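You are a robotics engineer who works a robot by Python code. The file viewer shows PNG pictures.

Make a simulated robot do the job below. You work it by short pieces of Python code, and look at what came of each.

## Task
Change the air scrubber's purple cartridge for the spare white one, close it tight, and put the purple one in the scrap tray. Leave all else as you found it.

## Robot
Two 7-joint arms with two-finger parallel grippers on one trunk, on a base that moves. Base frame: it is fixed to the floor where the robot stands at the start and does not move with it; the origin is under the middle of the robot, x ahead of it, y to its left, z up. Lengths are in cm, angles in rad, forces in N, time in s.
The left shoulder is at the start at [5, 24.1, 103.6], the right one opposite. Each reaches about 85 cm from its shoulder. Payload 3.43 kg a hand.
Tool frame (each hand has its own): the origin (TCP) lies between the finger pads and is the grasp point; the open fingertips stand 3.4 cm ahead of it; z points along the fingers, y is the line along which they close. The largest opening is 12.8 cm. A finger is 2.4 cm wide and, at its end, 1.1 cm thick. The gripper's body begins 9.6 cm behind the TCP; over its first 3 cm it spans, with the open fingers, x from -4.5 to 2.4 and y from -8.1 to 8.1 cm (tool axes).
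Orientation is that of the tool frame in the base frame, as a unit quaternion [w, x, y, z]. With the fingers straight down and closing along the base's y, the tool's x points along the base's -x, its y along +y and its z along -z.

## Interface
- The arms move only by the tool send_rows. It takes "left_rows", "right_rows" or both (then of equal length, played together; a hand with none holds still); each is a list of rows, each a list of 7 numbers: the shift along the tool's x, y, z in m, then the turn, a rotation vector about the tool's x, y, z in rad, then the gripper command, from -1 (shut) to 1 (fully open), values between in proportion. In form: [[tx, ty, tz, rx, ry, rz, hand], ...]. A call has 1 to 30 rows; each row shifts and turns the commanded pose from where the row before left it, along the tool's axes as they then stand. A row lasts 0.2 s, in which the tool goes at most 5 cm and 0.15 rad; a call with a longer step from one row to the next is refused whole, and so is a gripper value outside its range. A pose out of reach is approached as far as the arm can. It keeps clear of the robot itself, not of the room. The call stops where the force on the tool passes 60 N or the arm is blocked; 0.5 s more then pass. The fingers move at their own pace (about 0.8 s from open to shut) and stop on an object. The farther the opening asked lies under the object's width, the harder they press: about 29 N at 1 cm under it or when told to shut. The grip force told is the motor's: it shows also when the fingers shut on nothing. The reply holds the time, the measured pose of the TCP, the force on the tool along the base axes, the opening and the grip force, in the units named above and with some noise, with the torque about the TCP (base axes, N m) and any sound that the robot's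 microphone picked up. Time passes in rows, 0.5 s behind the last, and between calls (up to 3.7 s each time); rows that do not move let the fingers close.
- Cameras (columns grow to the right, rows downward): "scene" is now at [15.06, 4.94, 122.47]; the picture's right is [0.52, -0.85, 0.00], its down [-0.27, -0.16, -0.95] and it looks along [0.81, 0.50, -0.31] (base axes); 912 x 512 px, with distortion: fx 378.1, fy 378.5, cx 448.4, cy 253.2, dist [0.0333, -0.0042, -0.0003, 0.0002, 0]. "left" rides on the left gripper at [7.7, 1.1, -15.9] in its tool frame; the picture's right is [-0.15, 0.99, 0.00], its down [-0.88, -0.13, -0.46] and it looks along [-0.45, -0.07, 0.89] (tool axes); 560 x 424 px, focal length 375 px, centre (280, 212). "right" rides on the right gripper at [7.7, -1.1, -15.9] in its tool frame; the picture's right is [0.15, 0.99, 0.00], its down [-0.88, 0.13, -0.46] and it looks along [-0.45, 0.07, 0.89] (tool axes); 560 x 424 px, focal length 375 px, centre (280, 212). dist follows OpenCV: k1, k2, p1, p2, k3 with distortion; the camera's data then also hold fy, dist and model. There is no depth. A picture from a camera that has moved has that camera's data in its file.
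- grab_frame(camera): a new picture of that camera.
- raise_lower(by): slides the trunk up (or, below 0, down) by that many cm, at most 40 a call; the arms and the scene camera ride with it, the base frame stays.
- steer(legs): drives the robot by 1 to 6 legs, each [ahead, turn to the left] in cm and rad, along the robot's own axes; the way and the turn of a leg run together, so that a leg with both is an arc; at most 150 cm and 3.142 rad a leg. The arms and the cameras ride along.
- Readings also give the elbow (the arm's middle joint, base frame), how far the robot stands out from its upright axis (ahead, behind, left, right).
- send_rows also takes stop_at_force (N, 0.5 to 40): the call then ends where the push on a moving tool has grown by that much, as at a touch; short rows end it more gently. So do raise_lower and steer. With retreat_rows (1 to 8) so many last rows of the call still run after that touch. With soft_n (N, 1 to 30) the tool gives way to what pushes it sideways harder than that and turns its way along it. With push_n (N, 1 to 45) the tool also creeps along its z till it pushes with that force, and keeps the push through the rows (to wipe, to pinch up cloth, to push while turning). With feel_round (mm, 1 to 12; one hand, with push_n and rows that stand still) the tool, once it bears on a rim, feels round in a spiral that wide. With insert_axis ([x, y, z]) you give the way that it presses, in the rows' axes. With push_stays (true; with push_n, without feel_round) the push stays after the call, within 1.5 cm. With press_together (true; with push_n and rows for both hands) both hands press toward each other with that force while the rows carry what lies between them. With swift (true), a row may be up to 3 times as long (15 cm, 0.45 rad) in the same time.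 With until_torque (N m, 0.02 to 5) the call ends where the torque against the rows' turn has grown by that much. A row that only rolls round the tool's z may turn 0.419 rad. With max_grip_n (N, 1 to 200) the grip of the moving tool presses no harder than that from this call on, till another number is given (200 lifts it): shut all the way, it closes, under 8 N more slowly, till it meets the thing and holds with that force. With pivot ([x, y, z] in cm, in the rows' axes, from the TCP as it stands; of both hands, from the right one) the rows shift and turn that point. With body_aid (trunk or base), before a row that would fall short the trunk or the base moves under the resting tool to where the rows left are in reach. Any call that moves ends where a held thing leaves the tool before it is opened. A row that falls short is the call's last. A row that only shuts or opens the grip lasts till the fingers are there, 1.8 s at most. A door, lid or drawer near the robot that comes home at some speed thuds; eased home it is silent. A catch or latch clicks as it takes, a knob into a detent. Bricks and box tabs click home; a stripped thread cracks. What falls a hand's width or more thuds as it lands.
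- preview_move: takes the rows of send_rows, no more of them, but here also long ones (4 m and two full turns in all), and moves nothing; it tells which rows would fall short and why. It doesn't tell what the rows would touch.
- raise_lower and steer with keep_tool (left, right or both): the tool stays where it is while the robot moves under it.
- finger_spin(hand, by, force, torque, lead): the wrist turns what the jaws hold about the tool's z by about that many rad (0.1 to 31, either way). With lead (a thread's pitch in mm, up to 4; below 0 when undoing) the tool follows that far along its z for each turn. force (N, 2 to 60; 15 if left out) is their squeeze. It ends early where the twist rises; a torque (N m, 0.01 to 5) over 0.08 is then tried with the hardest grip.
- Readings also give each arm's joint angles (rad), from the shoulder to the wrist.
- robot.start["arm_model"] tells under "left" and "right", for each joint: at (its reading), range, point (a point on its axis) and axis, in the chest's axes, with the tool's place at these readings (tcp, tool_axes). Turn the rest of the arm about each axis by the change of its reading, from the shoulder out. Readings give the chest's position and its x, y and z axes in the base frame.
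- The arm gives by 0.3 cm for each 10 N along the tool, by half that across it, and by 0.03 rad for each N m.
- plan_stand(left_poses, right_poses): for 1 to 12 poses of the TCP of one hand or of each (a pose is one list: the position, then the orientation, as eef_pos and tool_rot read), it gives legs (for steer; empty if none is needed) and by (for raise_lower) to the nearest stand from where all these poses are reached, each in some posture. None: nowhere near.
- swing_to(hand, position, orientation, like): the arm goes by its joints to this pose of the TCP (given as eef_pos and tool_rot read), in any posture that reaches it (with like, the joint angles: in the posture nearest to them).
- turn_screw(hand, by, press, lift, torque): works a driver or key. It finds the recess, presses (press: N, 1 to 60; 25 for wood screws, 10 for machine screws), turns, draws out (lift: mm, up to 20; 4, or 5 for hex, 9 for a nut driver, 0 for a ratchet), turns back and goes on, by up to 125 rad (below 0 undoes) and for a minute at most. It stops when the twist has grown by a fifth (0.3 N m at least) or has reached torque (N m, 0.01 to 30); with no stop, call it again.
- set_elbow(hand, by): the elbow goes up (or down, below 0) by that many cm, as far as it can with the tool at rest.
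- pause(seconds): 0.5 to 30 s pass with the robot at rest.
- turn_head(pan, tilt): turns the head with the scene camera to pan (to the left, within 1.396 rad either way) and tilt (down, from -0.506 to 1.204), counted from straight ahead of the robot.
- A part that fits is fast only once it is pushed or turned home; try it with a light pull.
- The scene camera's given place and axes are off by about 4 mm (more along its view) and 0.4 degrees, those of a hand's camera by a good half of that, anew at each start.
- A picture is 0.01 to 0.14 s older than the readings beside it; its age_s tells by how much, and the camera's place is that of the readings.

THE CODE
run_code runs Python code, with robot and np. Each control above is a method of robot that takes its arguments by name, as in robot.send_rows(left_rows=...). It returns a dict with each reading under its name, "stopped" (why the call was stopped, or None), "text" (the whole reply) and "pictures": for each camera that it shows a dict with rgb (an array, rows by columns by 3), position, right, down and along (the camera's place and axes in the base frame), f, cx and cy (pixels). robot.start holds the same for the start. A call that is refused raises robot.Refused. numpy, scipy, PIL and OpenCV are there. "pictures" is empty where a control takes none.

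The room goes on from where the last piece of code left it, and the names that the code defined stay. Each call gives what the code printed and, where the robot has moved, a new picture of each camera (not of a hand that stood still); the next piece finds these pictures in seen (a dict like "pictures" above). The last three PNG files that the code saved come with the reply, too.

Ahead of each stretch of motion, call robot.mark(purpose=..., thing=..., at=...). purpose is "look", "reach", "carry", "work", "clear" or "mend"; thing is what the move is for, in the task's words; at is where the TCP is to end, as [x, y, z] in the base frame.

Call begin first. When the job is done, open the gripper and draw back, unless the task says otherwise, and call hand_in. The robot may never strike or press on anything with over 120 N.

Request:
begin()

```text
The code runs in /workdir/runs/start0.
t: 0.0
left_eef_pos: [43.37, 34.36, 104.49]
left_tool_rot: [0.0, -0.001, 1.0, 0.0]
left_wrist_force: [-0.3, -0.1, 0.3]
left_moment: [0.01, 0.0, 0.01]
left_grip_width: 12.84
left_grasp_force: 0.0
left_joint angles: [-0.463, 2.318, 0.75, 1.534, 2.225, -1.714, 0.457]
left_elbow: [16.27, 46.21, 122.73]
right_eef_pos: [37.19, -1.58, 109.46]
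right_tool_rot: [0.0, 0.001, 1.0, 0.001]
right_wrist_force: [-0.1, 0.3, 0.1]
right_moment: [0.0, 0.01, 0.02]
right_grip_width: 12.82
right_grasp_force: 0.1
right_joint angles: [2.089, 0.18, -1.257, 1.407, -1.084, 2.011, -1.719]
right_elbow: [31.44, -27.98, 119.52]
trunk travel left (down, up): [-20.7, 19.4]
robot x, y, heading: [-0.26, 0.18, -0.002]
stands out: [47.9, 28.0, 53.2, 34.5]
chest position: [0.13, 0.0, 103.57]
chest axes: [[1.0, 0.0, 0.0], [0.0, 1.0, 0.0], [0.0, 0.0, 1.0]]
head pan, tilt: [0.55, 0.318]
at 0 s; pictures: scene, right, left
```

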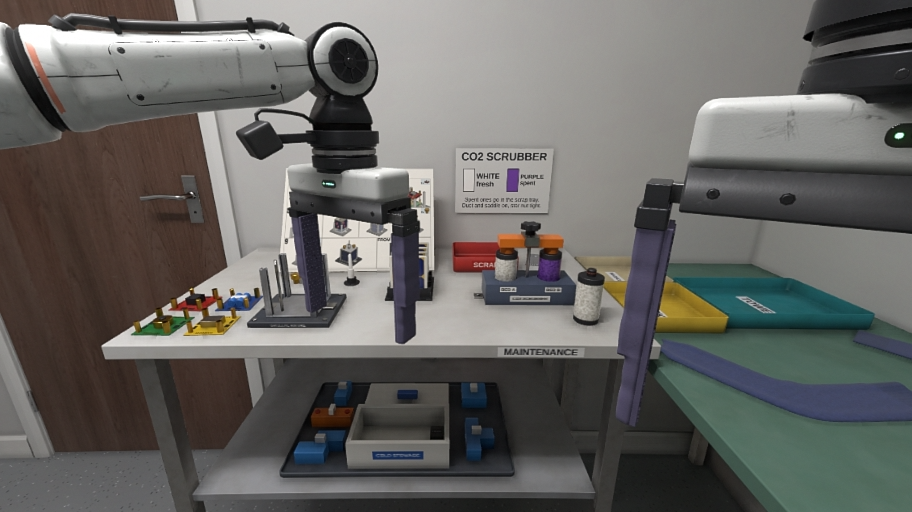

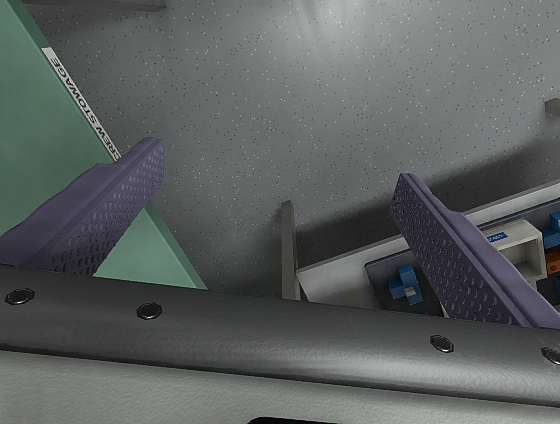

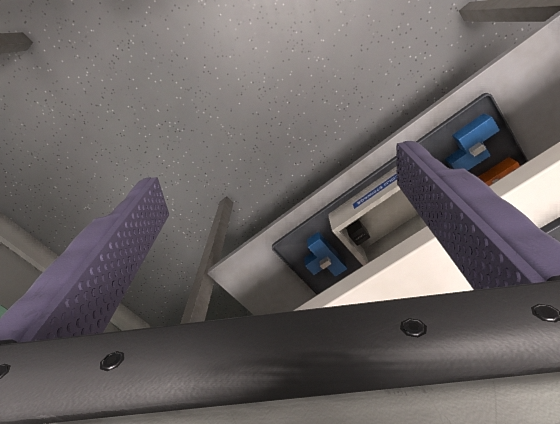

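```python
from PIL import Image
import cv2
print(robot.start.keys())
p=robot.start['pictures']['scene']
print({k:v for k,v in p.items() if k!='rgb'})
def crop(p,box,s,name):
    im=Image.fromarray(p['rgb']).crop(box)
    im=im.resize((im.width*s,im.height*s),Image.BICUBIC); im.save(name)
crop(p,(440,135,680,345),5,'a.png')
crop(p,(100,150,450,370),4,'b.png')
print(robot.start['arm_model'])
print([a for a in dir(robot) if not a.startswith('_')])
```

```text
dict_keys(['stopped', 'text', 't', 'left_eef_pos', 'left_tool_rot', 'left_wrist_force', 'left_moment', 'left_grip_width', 'left_grasp_force', 'left_joint angles', 'left_elbow', 'right_eef_pos', 'right_tool_rot', 'right_wrist_force', 'right_moment', 'right_grip_width', 'right_grasp_force', 'right_joint angles', 'right_elbow', 'trunk travel left (down, up)', 'robot x, y, heading', 'stands out', 'chest position', 'chest axes', 'head pan, tilt', 'pictures', 'arm_model'])
{'position': array([ 15.06,   4.94, 122.47]), 'right': array([ 0.5224, -0.8527,  0.    ]), 'down': array([-0.2666, -0.1634, -0.9499]), 'along': array([ 0.8099,  0.4962, -0.3127]), 'f': 378.1, 'cx': 448.4, 'cy': 253.2, 'fy': 378.5, 'dist': array([ 0.0333, -0.0042, -0.0003,  0.0002,  0.    ]), 'model': 'radial', 'age_s': 0.1}
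{'left': {'at': [-0.46321, 2.31727, 0.74979, 1.53467, 2.22529, -1.71304, 0.45728], 'range': [[-1.15192, 2.96706], [-0.40143, 2.56563], [-2.56563, 2.56563], [0.03491, 2.51327], [-2.86234, 2.86234], [-2.00713, 2.00713], [-3.00197, 3.00197]], 'point': [[5.0, 17.67, 0.0], [5.0, 24.11, 0.0], [7.82, 30.94, 5.65], [16.16, 45.95, 19.07], [25.24, 43.26, 21.65], [43.37, 34.36, 24.55], [43.37, 34.36, 19.05]], 'axis': [[0.0, -1.0, 0.0], [0.8946, 0.0, -0.4469], [-0.3035, -0.7341, -0.6075], [0.3696, 0.497, -0.7851], [-0.8886, 0.436, -0.1423], [-0.4405, -0.8978, -0.0003], [-0.0006, 0.0, 1.0]], 'slides': [False, False, False, False, False, False, False], 'tcp': [43.38, 34.37, 0.95], 'tool_axes': [[-1.0, -0.0011, -0.0006], [-0.0011, 1.0, 0.0], [0.0006, 0.0, -1.0]]}, 'right': {'at': [2.08881, 0.17994, -1.25664, 1.40743, -1.08402, 2.00992, -1.71845], 'range': [[-1.15192, 2.96706], [-0.40143, 2.56563], [-2.56563, 2.56563], [0.03491, 2.51327], [-2.86234, 2.86234], [-2.00713, 2.00713], [-3.00197, 3.00197]], 'point': [[5.0, -17.68, 0.0], [5.0, -24.12, 0.0], [12.95, -25.78, 4.53], [31.49, -27.79, 15.81], [34.46, -19.87, 20.76], [37.19, -1.63, 29.48], [37.2, -1.61, 23.98]], 'axis': [[0.0, -1.0, 0.0], [0.4952, 0.0, -0.8688], [0.8548, -0.179, 0.4872], [-0.519, -0.3041, 0.7989], [0.134, 0.8941, 0.4274], [-0.9889, 0.1484, -0.0005], [0.0009, 0.0023, -1.0]], 'slides': [False, False, False, False, False, False, False], 'tcp': [37.21, -1.57, 5.88], 'tool_axes': [[-1.0, 0.0012, -0.0009], [0.0012, 1.0, 0.0023], [0.0009, 0.0023, -1.0]]}}
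['Refused', 'start']
at 0 s; pictures: a.png, b.png
```

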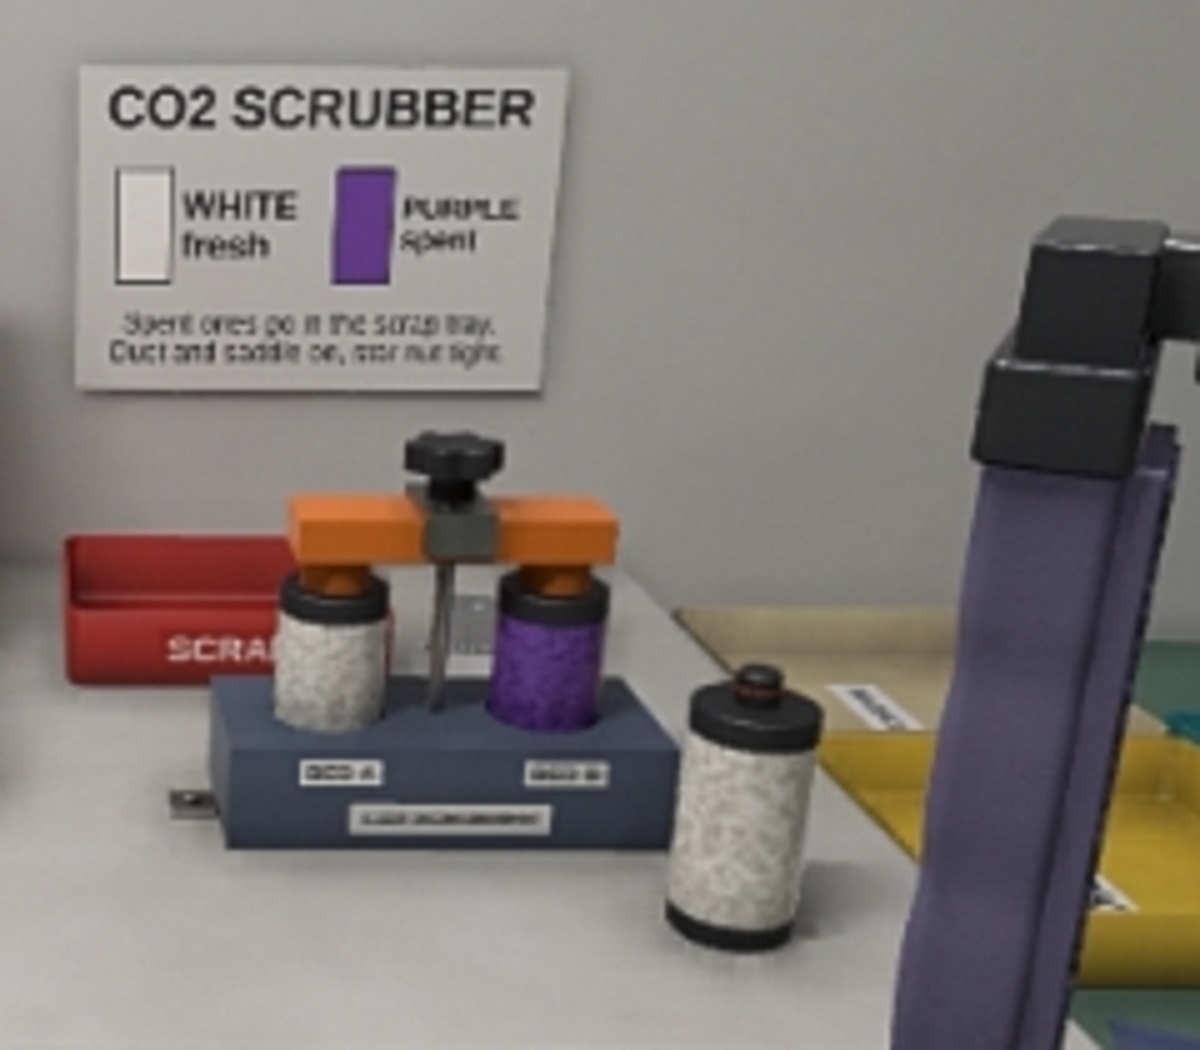

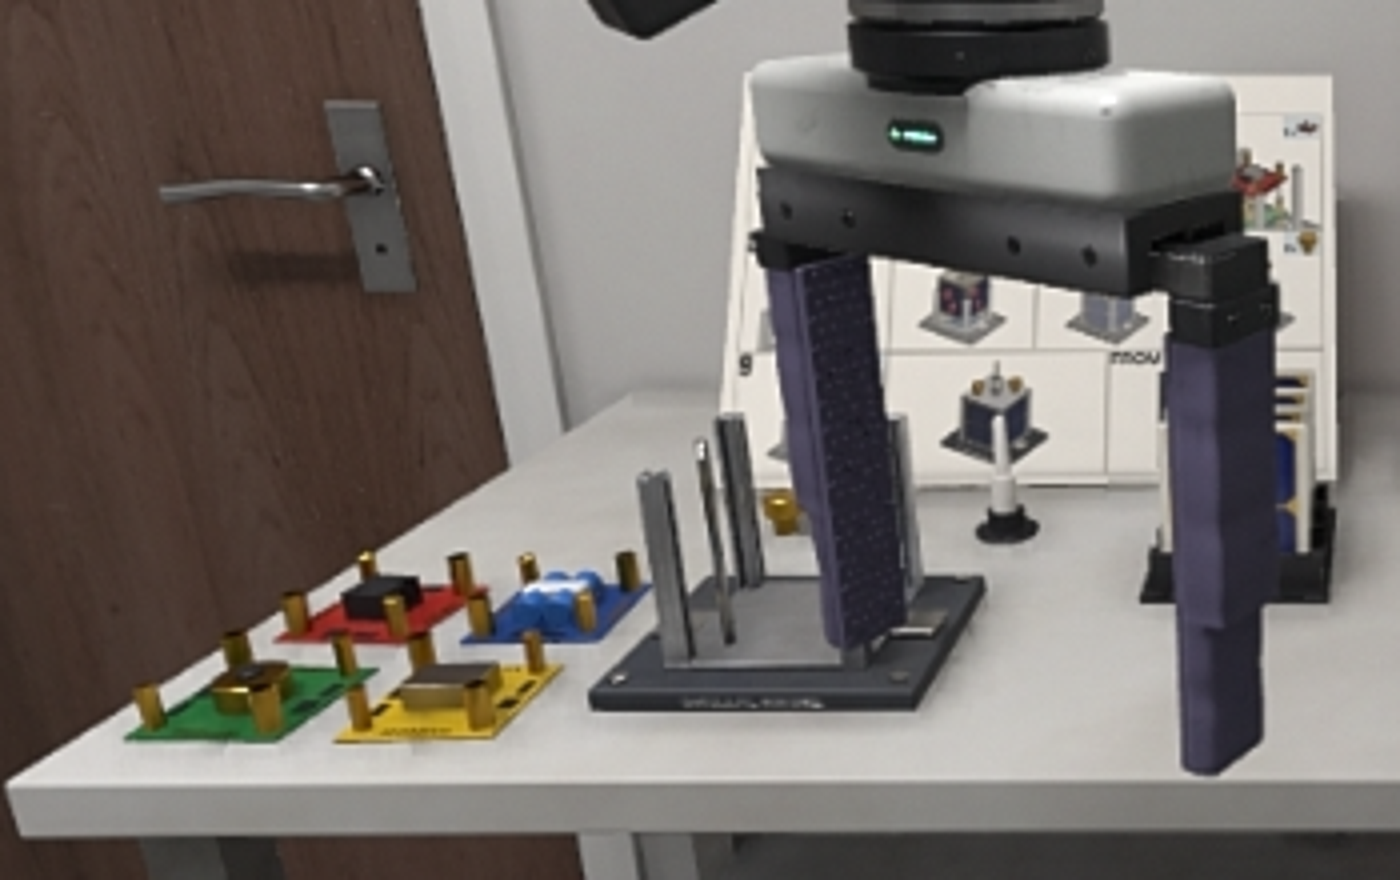

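```python
from scipy.spatial.transform import Rotation as R
def Kd(p):
    K=np.array([[p['f'],0,p['cx']],[0,p.get('fy',p['f']),p['cy']],[0,0,1.]])
    d=np.array(p.get('dist',np.zeros(5)),float)
    return K,d
def ray(p,u,v):
    K,d=Kd(p)
    x,y=cv2.undistortPoints(np.array([[[u,v]]],float),K,d)[0,0]
    r=np.array(p['right'])*x+np.array(p['down'])*y+np.array(p['along'])
    return np.array(p['position'],float),r/np.linalg.norm(r)
def onz(p,u,v,z):
    o,r=ray(p,u,v); return o+r*(z-o[2])/r[2]
def proj(p,P):
    K,d=Kd(p)
    P=np.atleast_2d(np.array(P,float))-np.array(p['position'])
    M=np.array([p['right'],p['down'],p['along']])
    C=P@M.T
    uv,_=cv2.projectPoints(C,np.zeros(3),np.zeros(3),K,d)
    return uv[:,0,:]
def tri(obs):
    A=np.zeros((3,3));b=np.zeros(3)
    for p,u,v in obs:
        o,r=ray(p,u,v); M=np.eye(3)-np.outer(r,r);A+=M;b+=M@o
    X=np.linalg.solve(A,b)
    return X,[np.round(proj(p,X)[0]-[u,v],1) for p,u,v in obs]
S0=robot.start['pictures']
def zoom(p,box,s,name,grid=10,pts=None):
    from PIL import ImageDraw
    im=Image.fromarray(p['rgb']).crop(box)
    im=im.resize((im.width*s,im.height*s),Image.BICUBIC)
    d=ImageDraw.Draw(im)
    if grid:
        for u in range((box[0]//grid+1)*grid,box[2],grid):
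            x=(u-box[0]+0.5)*s; d.line([(x,0),(x,6)],fill=(255,255,0)); d.text((x-8,8),str(u),fill=(255,255,0))
        for v in range((box[1]//grid+1)*grid,box[3],grid):
            y=(v-box[1]+0.5)*s; d.line([(0,y),(6,y)],fill=(255,255,0)); d.text((8,y-5),str(v),fill=(255,255,0))
    if pts is not None:
        for u,v in pts:
            x=(u-box[0]+0.5)*s;y=(v-box[1]+0.5)*s
            d.ellipse([x-1.2,y-1.2,x+1.2,y+1.2],fill=(0,255,0))
    im.save(name)
zoom(S0['left'],(180,0,560,340),3,'a.png',20)
zoom(S0['right'],(0,0,560,340),2,'b.png',20)
zoom(S0['scene'],(90,330,700,512),2,'c.png',20)
for z in (75,80,85,90,95):
    a=onz(S0['scene'],103,346,z);b=onz(S0['scene'],610,346,z)
    c=onz(S0['left'],300,307,z);d=onz(S0['left'],558,143,z)
    t=(b-a)/np.linalg.norm(b-a);n=np.array([-t[1],t[0],0])
    print(z,a.round(1),b.round(1),n.round(3),(a@n).round(1),(c@n).round(1),(d@n).round(1))
```

```text
75 [ 39.7 111.9  75. ] [99.4 13.2 75. ] [0.856 0.518 0.   ] 91.9 81.6 81.2
80 [ 37.1 100.6  80. ] [90.5 12.3 80. ] [0.856 0.518 0.   ] 83.8 78.0 77.7
85 [34.5 89.4 85. ] [81.7 11.5 85. ] [0.856 0.518 0.   ] 75.8 74.4 74.1
90 [31.9 78.1 90. ] [72.8 10.6 90. ] [0.856 0.518 0.   ] 67.7 70.8 70.5
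95 [29.3 66.8 95. ] [63.9  9.7 95. ] [0.856 0.518 0.   ] 59.7 67.2 67.0
at 0 s; pictures: a.png, b.png, c.png
```

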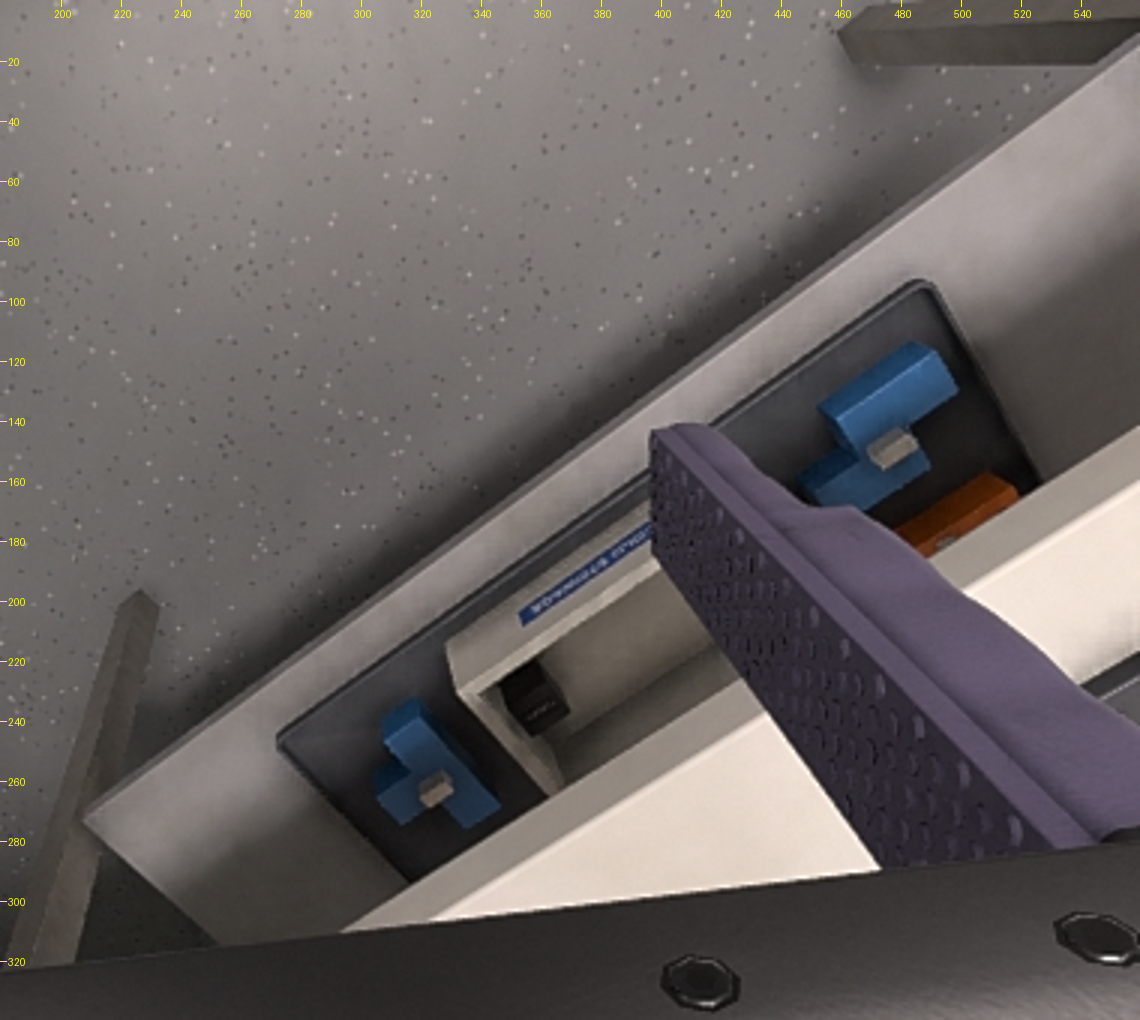

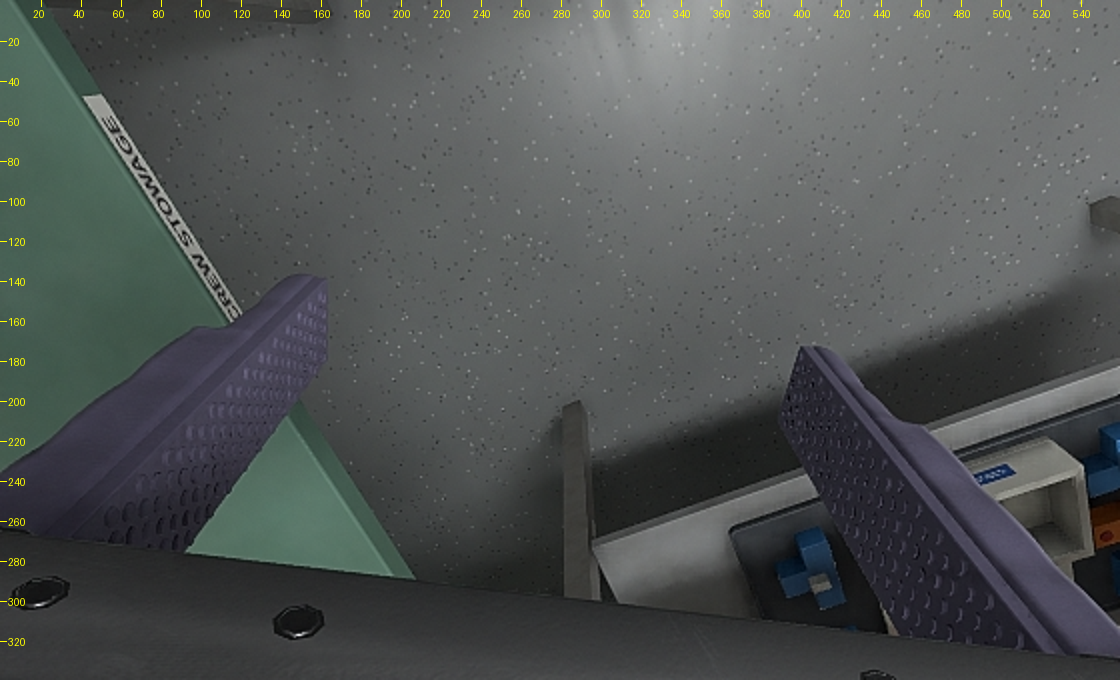

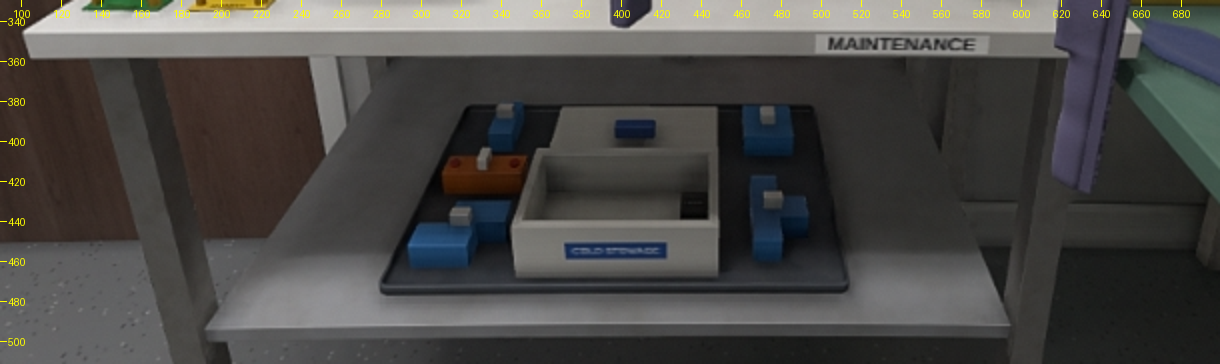

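```python
for z in (82,83,84,85,86,87):
    a=onz(S0['scene'],103,345,z);b=onz(S0['scene'],610,345,z)
    c=onz(S0['left'],322,306,z);d=onz(S0['left'],559,161,z)
    t=(b-a)/np.linalg.norm(b-a);n=np.array([-t[1],t[0],0])
    print(z,a.round(1),b.round(1),n.round(3),(a@n).round(1),(c@n).round(1),(d@n).round(1), np.arctan2(*(d-c)[[1,0]])-np.pi/2)
p=S0['scene'];z=85
th=np.arctan2(n[1],n[0]);print(th)
N=np.array([np.cos(th),np.sin(th),0]);L=np.array([-np.sin(th),np.cos(th),0])
for nm,u,v in [('base FL',485.5,304.5),('base FR',574,304.5),('spare',586,321),('tray FL',454,272),('table FR',660,345),('table BR',562,249),('table BL',258,249),('rack FR',433,300),('rack FL',385,300),('fixture FR',329,327)]:
    P=onz(p,u,v,z);print(nm,P.round(1),'n',(P@N).round(1),'l',(P@L).round(1))
for z in (70,75,80,85):
    out=[]
    for pp,u,v in [(p,648,371),(p,770,510),(S0['right'],10,0),(S0['right'],192,286)]:
        P=onz(pp,u,v,z);out.append(((P@N).round(1),(P@L).round(1)))
    print(z,out)
for pp,u,v in [(S0['left'],226,197),(S0['right'],286,200),(S0['left'],459,11),(S0['left'],32,41),(S0['right'],165,5)]:
    P=onz(pp,u,v,0);print('leg',(P@N).round(1),(P@L).round(1))
```

```text
82 [36.2 96.6 82. ] [87.4 12.1 82. ] [0.856 0.518 0.   ] 81.0 78.3 78.3 0.5439445674103185
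83 [35.7 94.3 83. ] [85.6 11.9 83. ] [0.856 0.518 0.   ] 79.4 77.5 77.5 0.5439445674103185
84 [35.2 92.1 84. ] [83.8 11.7 84. ] [0.856 0.518 0.   ] 77.7 76.7 76.7 0.5439445674103185
85 [34.6 89.8 85. ] [82.  11.5 85. ] [0.856 0.518 0.   ] 76.1 76.0 76.0 0.5439445674103185
86 [34.1 87.5 86. ] [80.2 11.4 86. ] [0.856 0.518 0.   ] 74.5 75.2 75.2 0.5439445674103185
87 [33.6 85.3 87. ] [78.4 11.2 87. ] [0.856 0.518 0.   ] 72.9 74.4 74.4 0.5439445674103185
0.5442664035728209
base FL [85.1 38.1 85. ] n 92.5 l -11.5
base FR [95.5 21.3 85. ] n 92.7 l -31.3
spare [89.  17.3 85. ] n 85.1 l -31.3
tray FL [98.8 54.4 85. ] n 112.7 l -4.6
table FR [86.8  3.9 85. ] n 76.3 l -41.6
table BR [135.2  35.   85. ] n 133.8 l -40.1
table BL [ 83.4 119.5  85. ] n 133.3 l 59.0
rack FR [80.9 49.4 85. ] n 94.8 l 0.4
rack FL [75.1 58.9 85. ] n 94.8 l 11.5
fixture FR [59.8 60.2 85. ] n 82.3 l 20.5
70 [(np.float64(89.7), np.float64(-48.4)), (np.float64(57.3), np.float64(-49.5)), (np.float64(8.2), np.float64(-48.8)), (np.float64(58.1), np.float64(-49.7))]
75 [(np.float64(82.6), np.float64(-44.1)), (np.float64(53.3), np.float64(-45.1)), (np.float64(9.6), np.float64(-46.0)), (np.float64(55.0), np.float64(-46.8))]
80 [(np.float64(75.6), np.float64(-39.9)), (np.float64(49.3), np.float64(-40.7)), (np.float64(11.0), np.float64(-43.2)), (np.float64(51.9), np.float64(-43.9))]
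85 [(np.float64(68.5), np.float64(-35.6)), (np.float64(45.4), np.float64(-36.3)), (np.float64(12.4), np.float64(-40.4)), (np.float64(48.9), np.float64(-41.0))]
leg 79.6 -38.3
leg 79.6 -38.4
leg 79.2 52.5
leg 6.8 -47.7
leg 7.2 -47.0
at 0 s; pictures: none, as the robot has not moved
```

```python
from scipy.optimize import least_squares
AM=robot.start['arm_model']
def fk(hand,q,full=False):
    m=AM[hand];Rm=np.eye(3);t=np.zeros(3);pts=[]
    for i in range(7):
        a=np.array(m['axis'][i]);a=a/np.linalg.norm(a);pt=np.array(m['point'][i])
        pts.append(Rm@pt+t)
        Ri=R.from_rotvec(a*(q[i]-m['at'][i])).as_matrix()
        t=t+Rm@(pt-Ri@pt);Rm=Rm@Ri
    P=Rm@np.array(m['tcp'])+t;T=Rm@np.array(m['tool_axes']).T
    return (P,T,pts) if full else (P,T)
def ik(hand,P,T,q0=None,wm=0.3):
    m=AM[hand];rg=np.array(m['range']);q0=np.array(m['at'] if q0 is None else q0)
    mid=rg.mean(1);hw=(rg[:,1]-rg[:,0])/2
    def f(q):
        p,t=fk(hand,q)
        return np.r_[p-P,30*R.from_matrix(t@T.T).as_rotvec(),wm*((q-mid)/hw)**4,0.02*(q-q0)]
    s=least_squares(f,np.clip(q0,rg[:,0]+1e-3,rg[:,1]-1e-3),bounds=(rg[:,0],rg[:,1]))
    q=s.x;return q,np.linalg.norm(s.fun[:6]),np.min(np.minimum(q-rg[:,0],rg[:,1]-q))
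D0=np.diag([-1.,1,-1])
def Rz(a):return R.from_rotvec([0,0,a]).as_matrix()
def Ry(a):return R.from_rotvec([0,a,0]).as_matrix()
def Rx(a):return R.from_rotvec([a,0,0]).as_matrix()
def onn(p,u,v,nn):
    o,r=ray(p,u,v);P=o+r*(nn-o@N)/(r@N);return np.array([P@N,P@L,P[2]]).round(1)
for nm,u,v,nn in [('nut top',531,223.5,97.5),('duct top L',499,236,97.5),('duct top R',563,237,97.5),('base top FL',486,285,92.6),('rod foot',527,277,97.5),('purple top',551,253,97.5),('spare top',591,269,85.1),('spare cap',591,276,85.1),('spare L',577.5,278,85.1),('spare R',604.5,278,85.1),('tray top FL',454,256,112.7)]:
    print(nm,onn(p,u,v,nn))
P=onz(p,454,243,90);print(P@N,P@L)
for (rn,rl,cz) in [(44,-8,118),(44,-8,112),(44,-8,122),(44,-2,118),(48,-8,118)]:
    print('stand',rn,rl,cz)
    for hand in ('right','left'):
      for nm,P,T in [('nut',(97.5,-21.4,104),D0),('nut up',(97.5,-21.4,112),D0),('duct+',(97.5,-21.4,101),Rz(1.57)@D0),('duct-',(97.5,-21.4,101),Rz(-1.57)@D0),('spare',(85,-31.3,94),D0),('park',(83,-12,89),D0),('tray',(120,-12,95),Ry(-0.7)@D0),('tray.4',(118,-12,95),Ry(-0.4)@D0)]:
        q,e,mg=ik(hand,np.array(P)-[rn,rl,cz],T);print('  ',hand,nm,q.round(2),round(e,2),round(mg,2))
```

```text
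nut top [ 97.5 -21.5 102.4]
duct top L [ 97.5 -14.5  99.5]
duct top R [ 97.5 -28.8  99.3]
base top FL [ 92.6 -11.5  89.7]
rod foot [ 97.5 -21.4  89.7]
purple top [ 97.5 -26.5  95.5]
spare top [ 85.1 -31.   96.3]
spare cap [ 85.1 -31.2  94.9]
spare L [ 85.1 -28.6  94.4]
spare R [ 85.1 -33.9  94.5]
tray top FL [112.7  -4.6  89.7]
123.82195572594476 -4.6595259101774
stand 44 -8 118
   right nut [ 1.92  0.42 -1.82  1.32 -1.24  1.55 -2.28] 0.0 0.45
   right nut up [ 2.08  0.36 -1.87  1.19 -1.09  1.66 -2.36] 0.0 0.35
   right duct+ [ 2.06  0.44 -2.05  1.95 -1.57  1.19 -3.  ] 14.66 0.0
   right duct- [ 1.87  0.43 -1.83  1.35 -1.28  1.5  -0.69] 0.0 0.5
   right spare [ 1.72  0.95 -1.76  2.01 -1.52  1.47 -2.09] 0.0 0.5
   right park [ 1.62  0.36 -1.79  1.85 -1.59  1.36 -1.65] 0.0 0.65
   right tray [ 1.53 -0.06 -1.74  0.59 -1.96  0.92 -2.29] 0.01 0.34
   right tray.4 [ 1.55 -0.25 -1.58  0.14 -1.73  1.15 -2.71] 1.61 0.11
   left nut [-1.15  2.57  1.34  1.84  1.88 -1.06  1.22] 22.14 0.0
   left nut up [-1.15  2.57  1.49  1.79  1.92 -1.2   1.22] 22.24 0.0
   left duct+ [-1.15  2.57  1.28  1.86  1.86 -1.01  2.8 ] 22.37 0.0
   left duct- [-1.15  2.57  1.28  1.86  1.86 -1.01 -0.34] 22.36 0.0
   left spare [-1.15  2.57  1.23  2.13  1.78 -0.83  1.48] 28.34 0.0
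   left park [-1.15  2.57  1.06  2.14  1.71 -0.91  1.45] 13.99 0.0
   left tray [-1.15  2.57  0.99  1.7   1.12 -0.61  1.37] 22.29 0.0
   left tray.4 [-1.15  2.57  1.03  1.65  1.5  -0.7   1.11] 22.84 0.0
stand 44 -8 112
   right nut [ 2.04  0.38 -1.85  1.23 -1.13  1.63 -2.33] 0.0 0.38
   right nut up [ 2.19  0.29 -1.91  1.04 -0.99  1.76 -2.44] 0.0 0.25
   right duct+ [ 1.73  0.48 -1.42  1.86 -1.57  1.77 -3.  ] 15.67 0.0
   right duct- [ 2.01  0.39 -1.87  1.29 -1.15  1.57 -0.74] 0.0 0.44
   right spare [ 1.91  0.94 -1.8   2.   -1.37  1.53 -2.11] 0.0 0.47
   right park [ 1.79  0.36 -1.79  1.87 -1.42  1.38 -1.67] 0.0 0.63
   right tray [ 1.63 -0.04 -1.71  0.62 -1.9   1.01 -2.33] 0.01 0.36
   right tray.4 [ 1.65 -0.25 -1.57  0.14 -1.7   1.24 -2.73] 1.72 0.11
   left nut [-1.15  2.57  1.45  1.8   1.91 -1.17  1.22] 22.12 0.0
   left nut up [-1.12  2.57  1.57  1.74  1.96 -1.28  1.21] 22.96 0.0
   left duct+ [-1.15  2.57  1.4   1.82  1.89 -1.12  2.79] 22.06 0.0
   left duct- [-1.15  2.57  1.4   1.82  1.89 -1.12 -0.35] 22.05 0.0
   left spare [-1.15  2.57  1.34  2.1   1.84 -0.92  1.48] 27.33 0.0
   left park [-1.15  2.57  1.21  2.11  1.8  -1.06  1.44] 12.37 0.0
   left tray [-1.15  2.57  1.09  1.67  1.18 -0.69  1.28] 20.72 0.0
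   left tray.4 [-1.15  2.57  1.14  1.62  1.53 -0.8   1.06] 21.63 0.0
stand 44 -8 122
   right nut [ 1.83  0.44 -1.8   1.36 -1.32  1.51 -2.25] 0.0 0.5
   right nut up [ 2.    0.39 -1.84  1.27 -1.16  1.6  -2.31] 0.0 0.4
   right duct+ [ 2.2   0.3  -2.41  1.96 -1.57  0.8  -3.  ] 13.61 0.0
   right duct- [ 1.77  0.44 -1.8   1.37 -1.36  1.47 -0.67] 0.0 0.54
   right spare [ 1.59  0.95 -1.74  2.   -1.63  1.43 -2.08] 0.0 0.51
   right park [ 1.5   0.35 -1.79  1.82 -1.7   1.35 -1.65] 0.0 0.66
   right tray [ 1.46 -0.09 -1.75  0.52 -1.99  0.85 -2.29] 0.01 0.31
   right tray.4 [ 1.48 -0.25 -1.59  0.14 -1.75  1.08 -2.7 ] 1.8 0.11
   left nut [-1.15  2.57  1.27  1.87  1.86 -0.99  1.23] 22.48 0.0
   left nut up [-1.15  2.57  1.42  1.82  1.9  -1.13  1.22] 22.06 0.0
   left duct+ [-1.15  2.57  1.21  1.89  1.84 -0.94  2.8 ] 22.9 0.0
   left duct- [-1.15  2.57  1.21  1.89  1.84 -0.94 -0.34] 22.9 0.0
   left spare [-1.15  2.57  1.16  2.15  1.73 -0.77  1.49] 29.3 0.0
   left park [-1.15  2.57  0.97  2.15  1.66 -0.82  1.46] 15.44 0.0
   left tray [-1.15  2.57  0.93  1.72  1.07 -0.56  1.43] 23.64 0.0
   left tray.4 [-1.15  2.57  0.97  1.68  1.47 -0.64  1.14] 23.98 0.0
stand 44 -2 118
   right nut [ 1.92  0.56 -1.82  1.38 -1.27  1.57 -2.37] 0.0 0.43
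   right nut up [ 2.09  0.5  -1.88  1.25 -1.13  1.68 -2.44] 0.0 0.33
   right duct+ [ 2.37  0.35 -2.57  2.08 -1.61  0.71 -3.  ] 15.77 0.0
   right duct- [ 1.87  0.57 -1.84  1.4  -1.3   1.52 -0.78] 0.0 0.49
   right spare [ 1.7   1.11 -1.73  2.   -1.54  1.5  -2.26] 0.0 0.5
   right park [ 1.6   0.55 -1.79  1.96 -1.62  1.38 -1.73] 0.0 0.55
   right tray [ 1.56  0.14 -1.76  0.8  -1.96  0.9  -2.27] 0.0 0.54
   right tray.4 [ 1.55 -0.14 -1.58  0.18 -1.7   1.17 -2.79] 0.29 0.15
   left nut [-1.15  2.57  1.34  1.88  1.87 -0.98  1.26] 26.7 0.0
   left nut up [-1.15  2.57  1.48  1.83  1.91 -1.1   1.26] 26.69 0.0
   left duct+ [-1.15  2.57  1.29  1.9   1.85 -0.94  2.84] 26.94 0.0
   left duct- [-1.15  2.57  1.29  1.9   1.85 -0.94 -0.3 ] 26.94 0.0
   left spare [-1.15  2.57  1.24  2.14  1.77 -0.77  1.5 ] 33.32 0.0
   left park [-1.15  2.57  1.09  2.16  1.72 -0.87  1.48] 18.64 0.0
   left tray [-1.15  2.57  1.02  1.74  1.1  -0.61  1.41] 26.43 0.0
   left tray.4 [-1.15  2.57  1.06  1.7   1.47 -0.68  1.17] 26.87 0.0
stand 48 -8 118
   right nut [ 1.96  0.5  -1.82  1.53 -1.23  1.53 -2.16] 0.0 0.48
   right nut up [ 2.13  0.45 -1.86  1.41 -1.07  1.63 -2.24] 0.0 0.38
   right duct+ [ 1.88  0.51 -1.78  1.99 -1.57  1.46 -3.  ] 12.66 0.0
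   right duct- [ 1.9   0.51 -1.83  1.56 -1.28  1.49 -0.57] 0.0 0.52
   right spare [ 1.72  1.02 -1.76  2.17 -1.54  1.48 -2.  ] 0.0 0.34
   right park [ 1.62  0.36 -1.8   1.99 -1.61  1.35 -1.51] 0.0 0.52
   right tray [ 1.58  0.1  -1.79  0.97 -2.06  1.   -2.04] 0.0 0.5
   right tray.4 [ 1.58 -0.04 -1.66  0.62 -1.75  1.21 -2.43] 0.01 0.36
   left nut [-1.15  2.57  1.36  1.9   1.88 -1.09  1.29] 20.9 0.0
   left nut up [-1.15  2.57  1.52  1.85  1.93 -1.23  1.28] 21.02 0.0
   left duct+ [-1.15  2.57  1.31  1.92  1.86 -1.03  2.86] 21.13 0.0
   left duct- [-1.15  2.57  1.31  1.92  1.86 -1.03 -0.28] 21.12 0.0
   left spare [-1.15  2.57  1.25  2.19  1.77 -0.83  1.55] 27.86 0.0
   left park [-1.15  2.57  1.07  2.22  1.69 -0.92  1.54] 13.5 0.0
   left tray [-1.15  2.57  1.    1.76  1.09 -0.66  1.43] 20.22 0.0
   left tray.4 [-1.15  2.57  1.05  1.71  1.48 -0.74  1.17] 20.71 0.0
at 0 s; pictures: none, as the robot has not moved
```

```python
def W(n,l,z):return N*n+L*l+np.array([0,0,z])
def TB(P):P=np.array(P);return np.array([P@N,P@L,P[2]])
robot.mark(purpose='reach',thing='air scrubber',at=W(81,-8.5,123.5).round(1).tolist())
r=robot.raise_lower(by=14);print(r['stopped'])
r=robot.steer(legs=[[26,0.546],[19.5,0]]);print(r['text'])
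r=robot.turn_head(pan=-0.3,tilt=0.78);print(r['text'])
```

```text
None
t: 5.7
left_eef_pos: [60.24, 69.19, 118.52]
left_tool_rot: [0.0, -0.274, 0.962, 0.0]
left_wrist_force: [-0.3, 0.1, -0.8]
left_moment: [0.02, -0.01, 0.01]
left_grip_width: 12.84
left_grasp_force: 0.1
left_joint angles: [-0.464, 2.316, 0.752, 1.534, 2.224, -1.714, 0.457]
left_elbow: [30.93, 64.71, 136.59]
right_eef_pos: [73.75, 35.37, 123.46]
right_tool_rot: [-0.001, -0.273, 0.962, 0.001]
right_wrist_force: [0.7, -0.3, -0.7]
right_moment: [0.0, -0.03, -0.01]
right_grip_width: 12.82
right_grasp_force: 0.0
right_joint angles: [2.089, 0.18, -1.257, 1.41, -1.084, 2.009, -1.717]
right_elbow: [82.7, 10.16, 133.27]
trunk travel left (down, up): [-34.7, 5.4]
robot x, y, heading: [41.28, 17.29, 0.556]
stands out: [48.0, 28.0, 53.3, 34.5]
chest position: [41.39, 17.15, 117.54]
chest axes: [[0.8503, 0.5262, -0.0003], [-0.5262, 0.8503, 0.0], [0.0002, 0.0002, 1.0]]
head pan, tilt: [0.55, 0.318]
t: 7.3
left_eef_pos: [60.25, 69.21, 118.54]
left_tool_rot: [0.0, -0.274, 0.962, 0.0]
left_wrist_force: [0.0, -0.4, 0.7]
left_moment: [0.03, -0.04, 0.0]
left_grip_width: 12.84
left_grasp_force: 0.1
left_joint angles: [-0.464, 2.316, 0.752, 1.534, 2.224, -1.714, 0.457]
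left_elbow: [30.89, 64.86, 136.75]
right_eef_pos: [73.78, 35.38, 123.48]
right_tool_rot: [-0.001, -0.273, 0.962, 0.001]
right_wrist_force: [0.2, -0.5, -0.1]
right_moment: [0.01, -0.01, 0.04]
right_grip_width: 12.82
right_grasp_force: 0.1
right_joint angles: [2.089, 0.182, -1.257, 1.41, -1.084, 2.009, -1.717]
right_elbow: [82.88, 9.96, 133.24]
trunk travel left (down, up): [-34.7, 5.4]
robot x, y, heading: [41.32, 17.31, 0.556]
stands out: [47.9, 28.0, 53.3, 34.5]
chest position: [41.41, 17.15, 117.54]
chest axes: [[0.8503, 0.5263, 0.0], [-0.5263, 0.8503, 0.0], [0.0, 0.0, 1.0]]
head pan, tilt: [-0.298, 0.778]
at 7 s; pictures: scene, right, left
```

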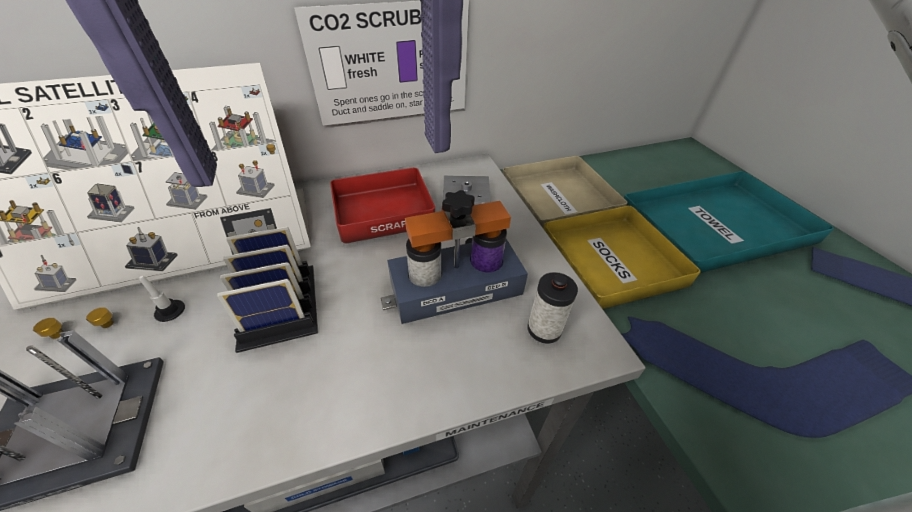

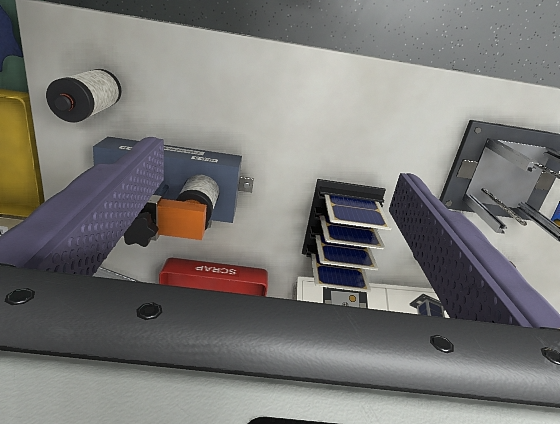

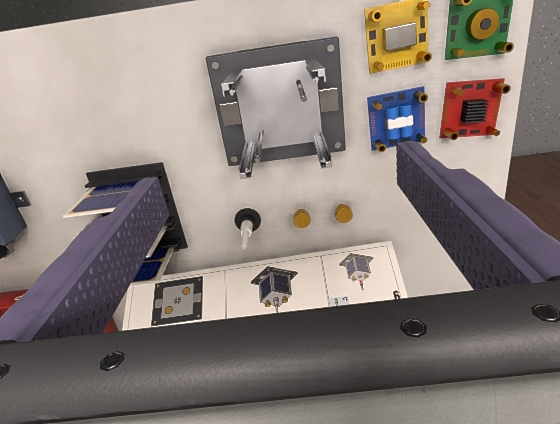

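```python
def avg(cam,k=6):
    ps=[robot.grab_frame(camera=cam)['pictures'][cam] for _ in range(k)]
    p=dict(ps[0]);p['rgb']=np.mean([x['rgb'].astype(float) for x in ps],0).round().astype(np.uint8)
    for key in ('position','right','down','along'):p[key]=np.mean([x[key] for x in ps],0)
    print(cam,np.std([x['position'] for x in ps],0).round(3))
    return p
S1={c:avg(c) for c in ('scene','right','left')}
print(robot.grab_frame(camera='scene')['text'])
zoom(S1['scene'],(375,165,590,350),6,'a.png')
zoom(S1['scene'],(400,180,520,290),10,'b.png',5)
zoom(S1['right'],(30,55,280,300),5,'c.png')
```

```text
scene [0. 0. 0.]
right [0. 0. 0.]
left [0. 0. 0.]
taken
at 7 s; pictures: a.png, b.png, c.png
```

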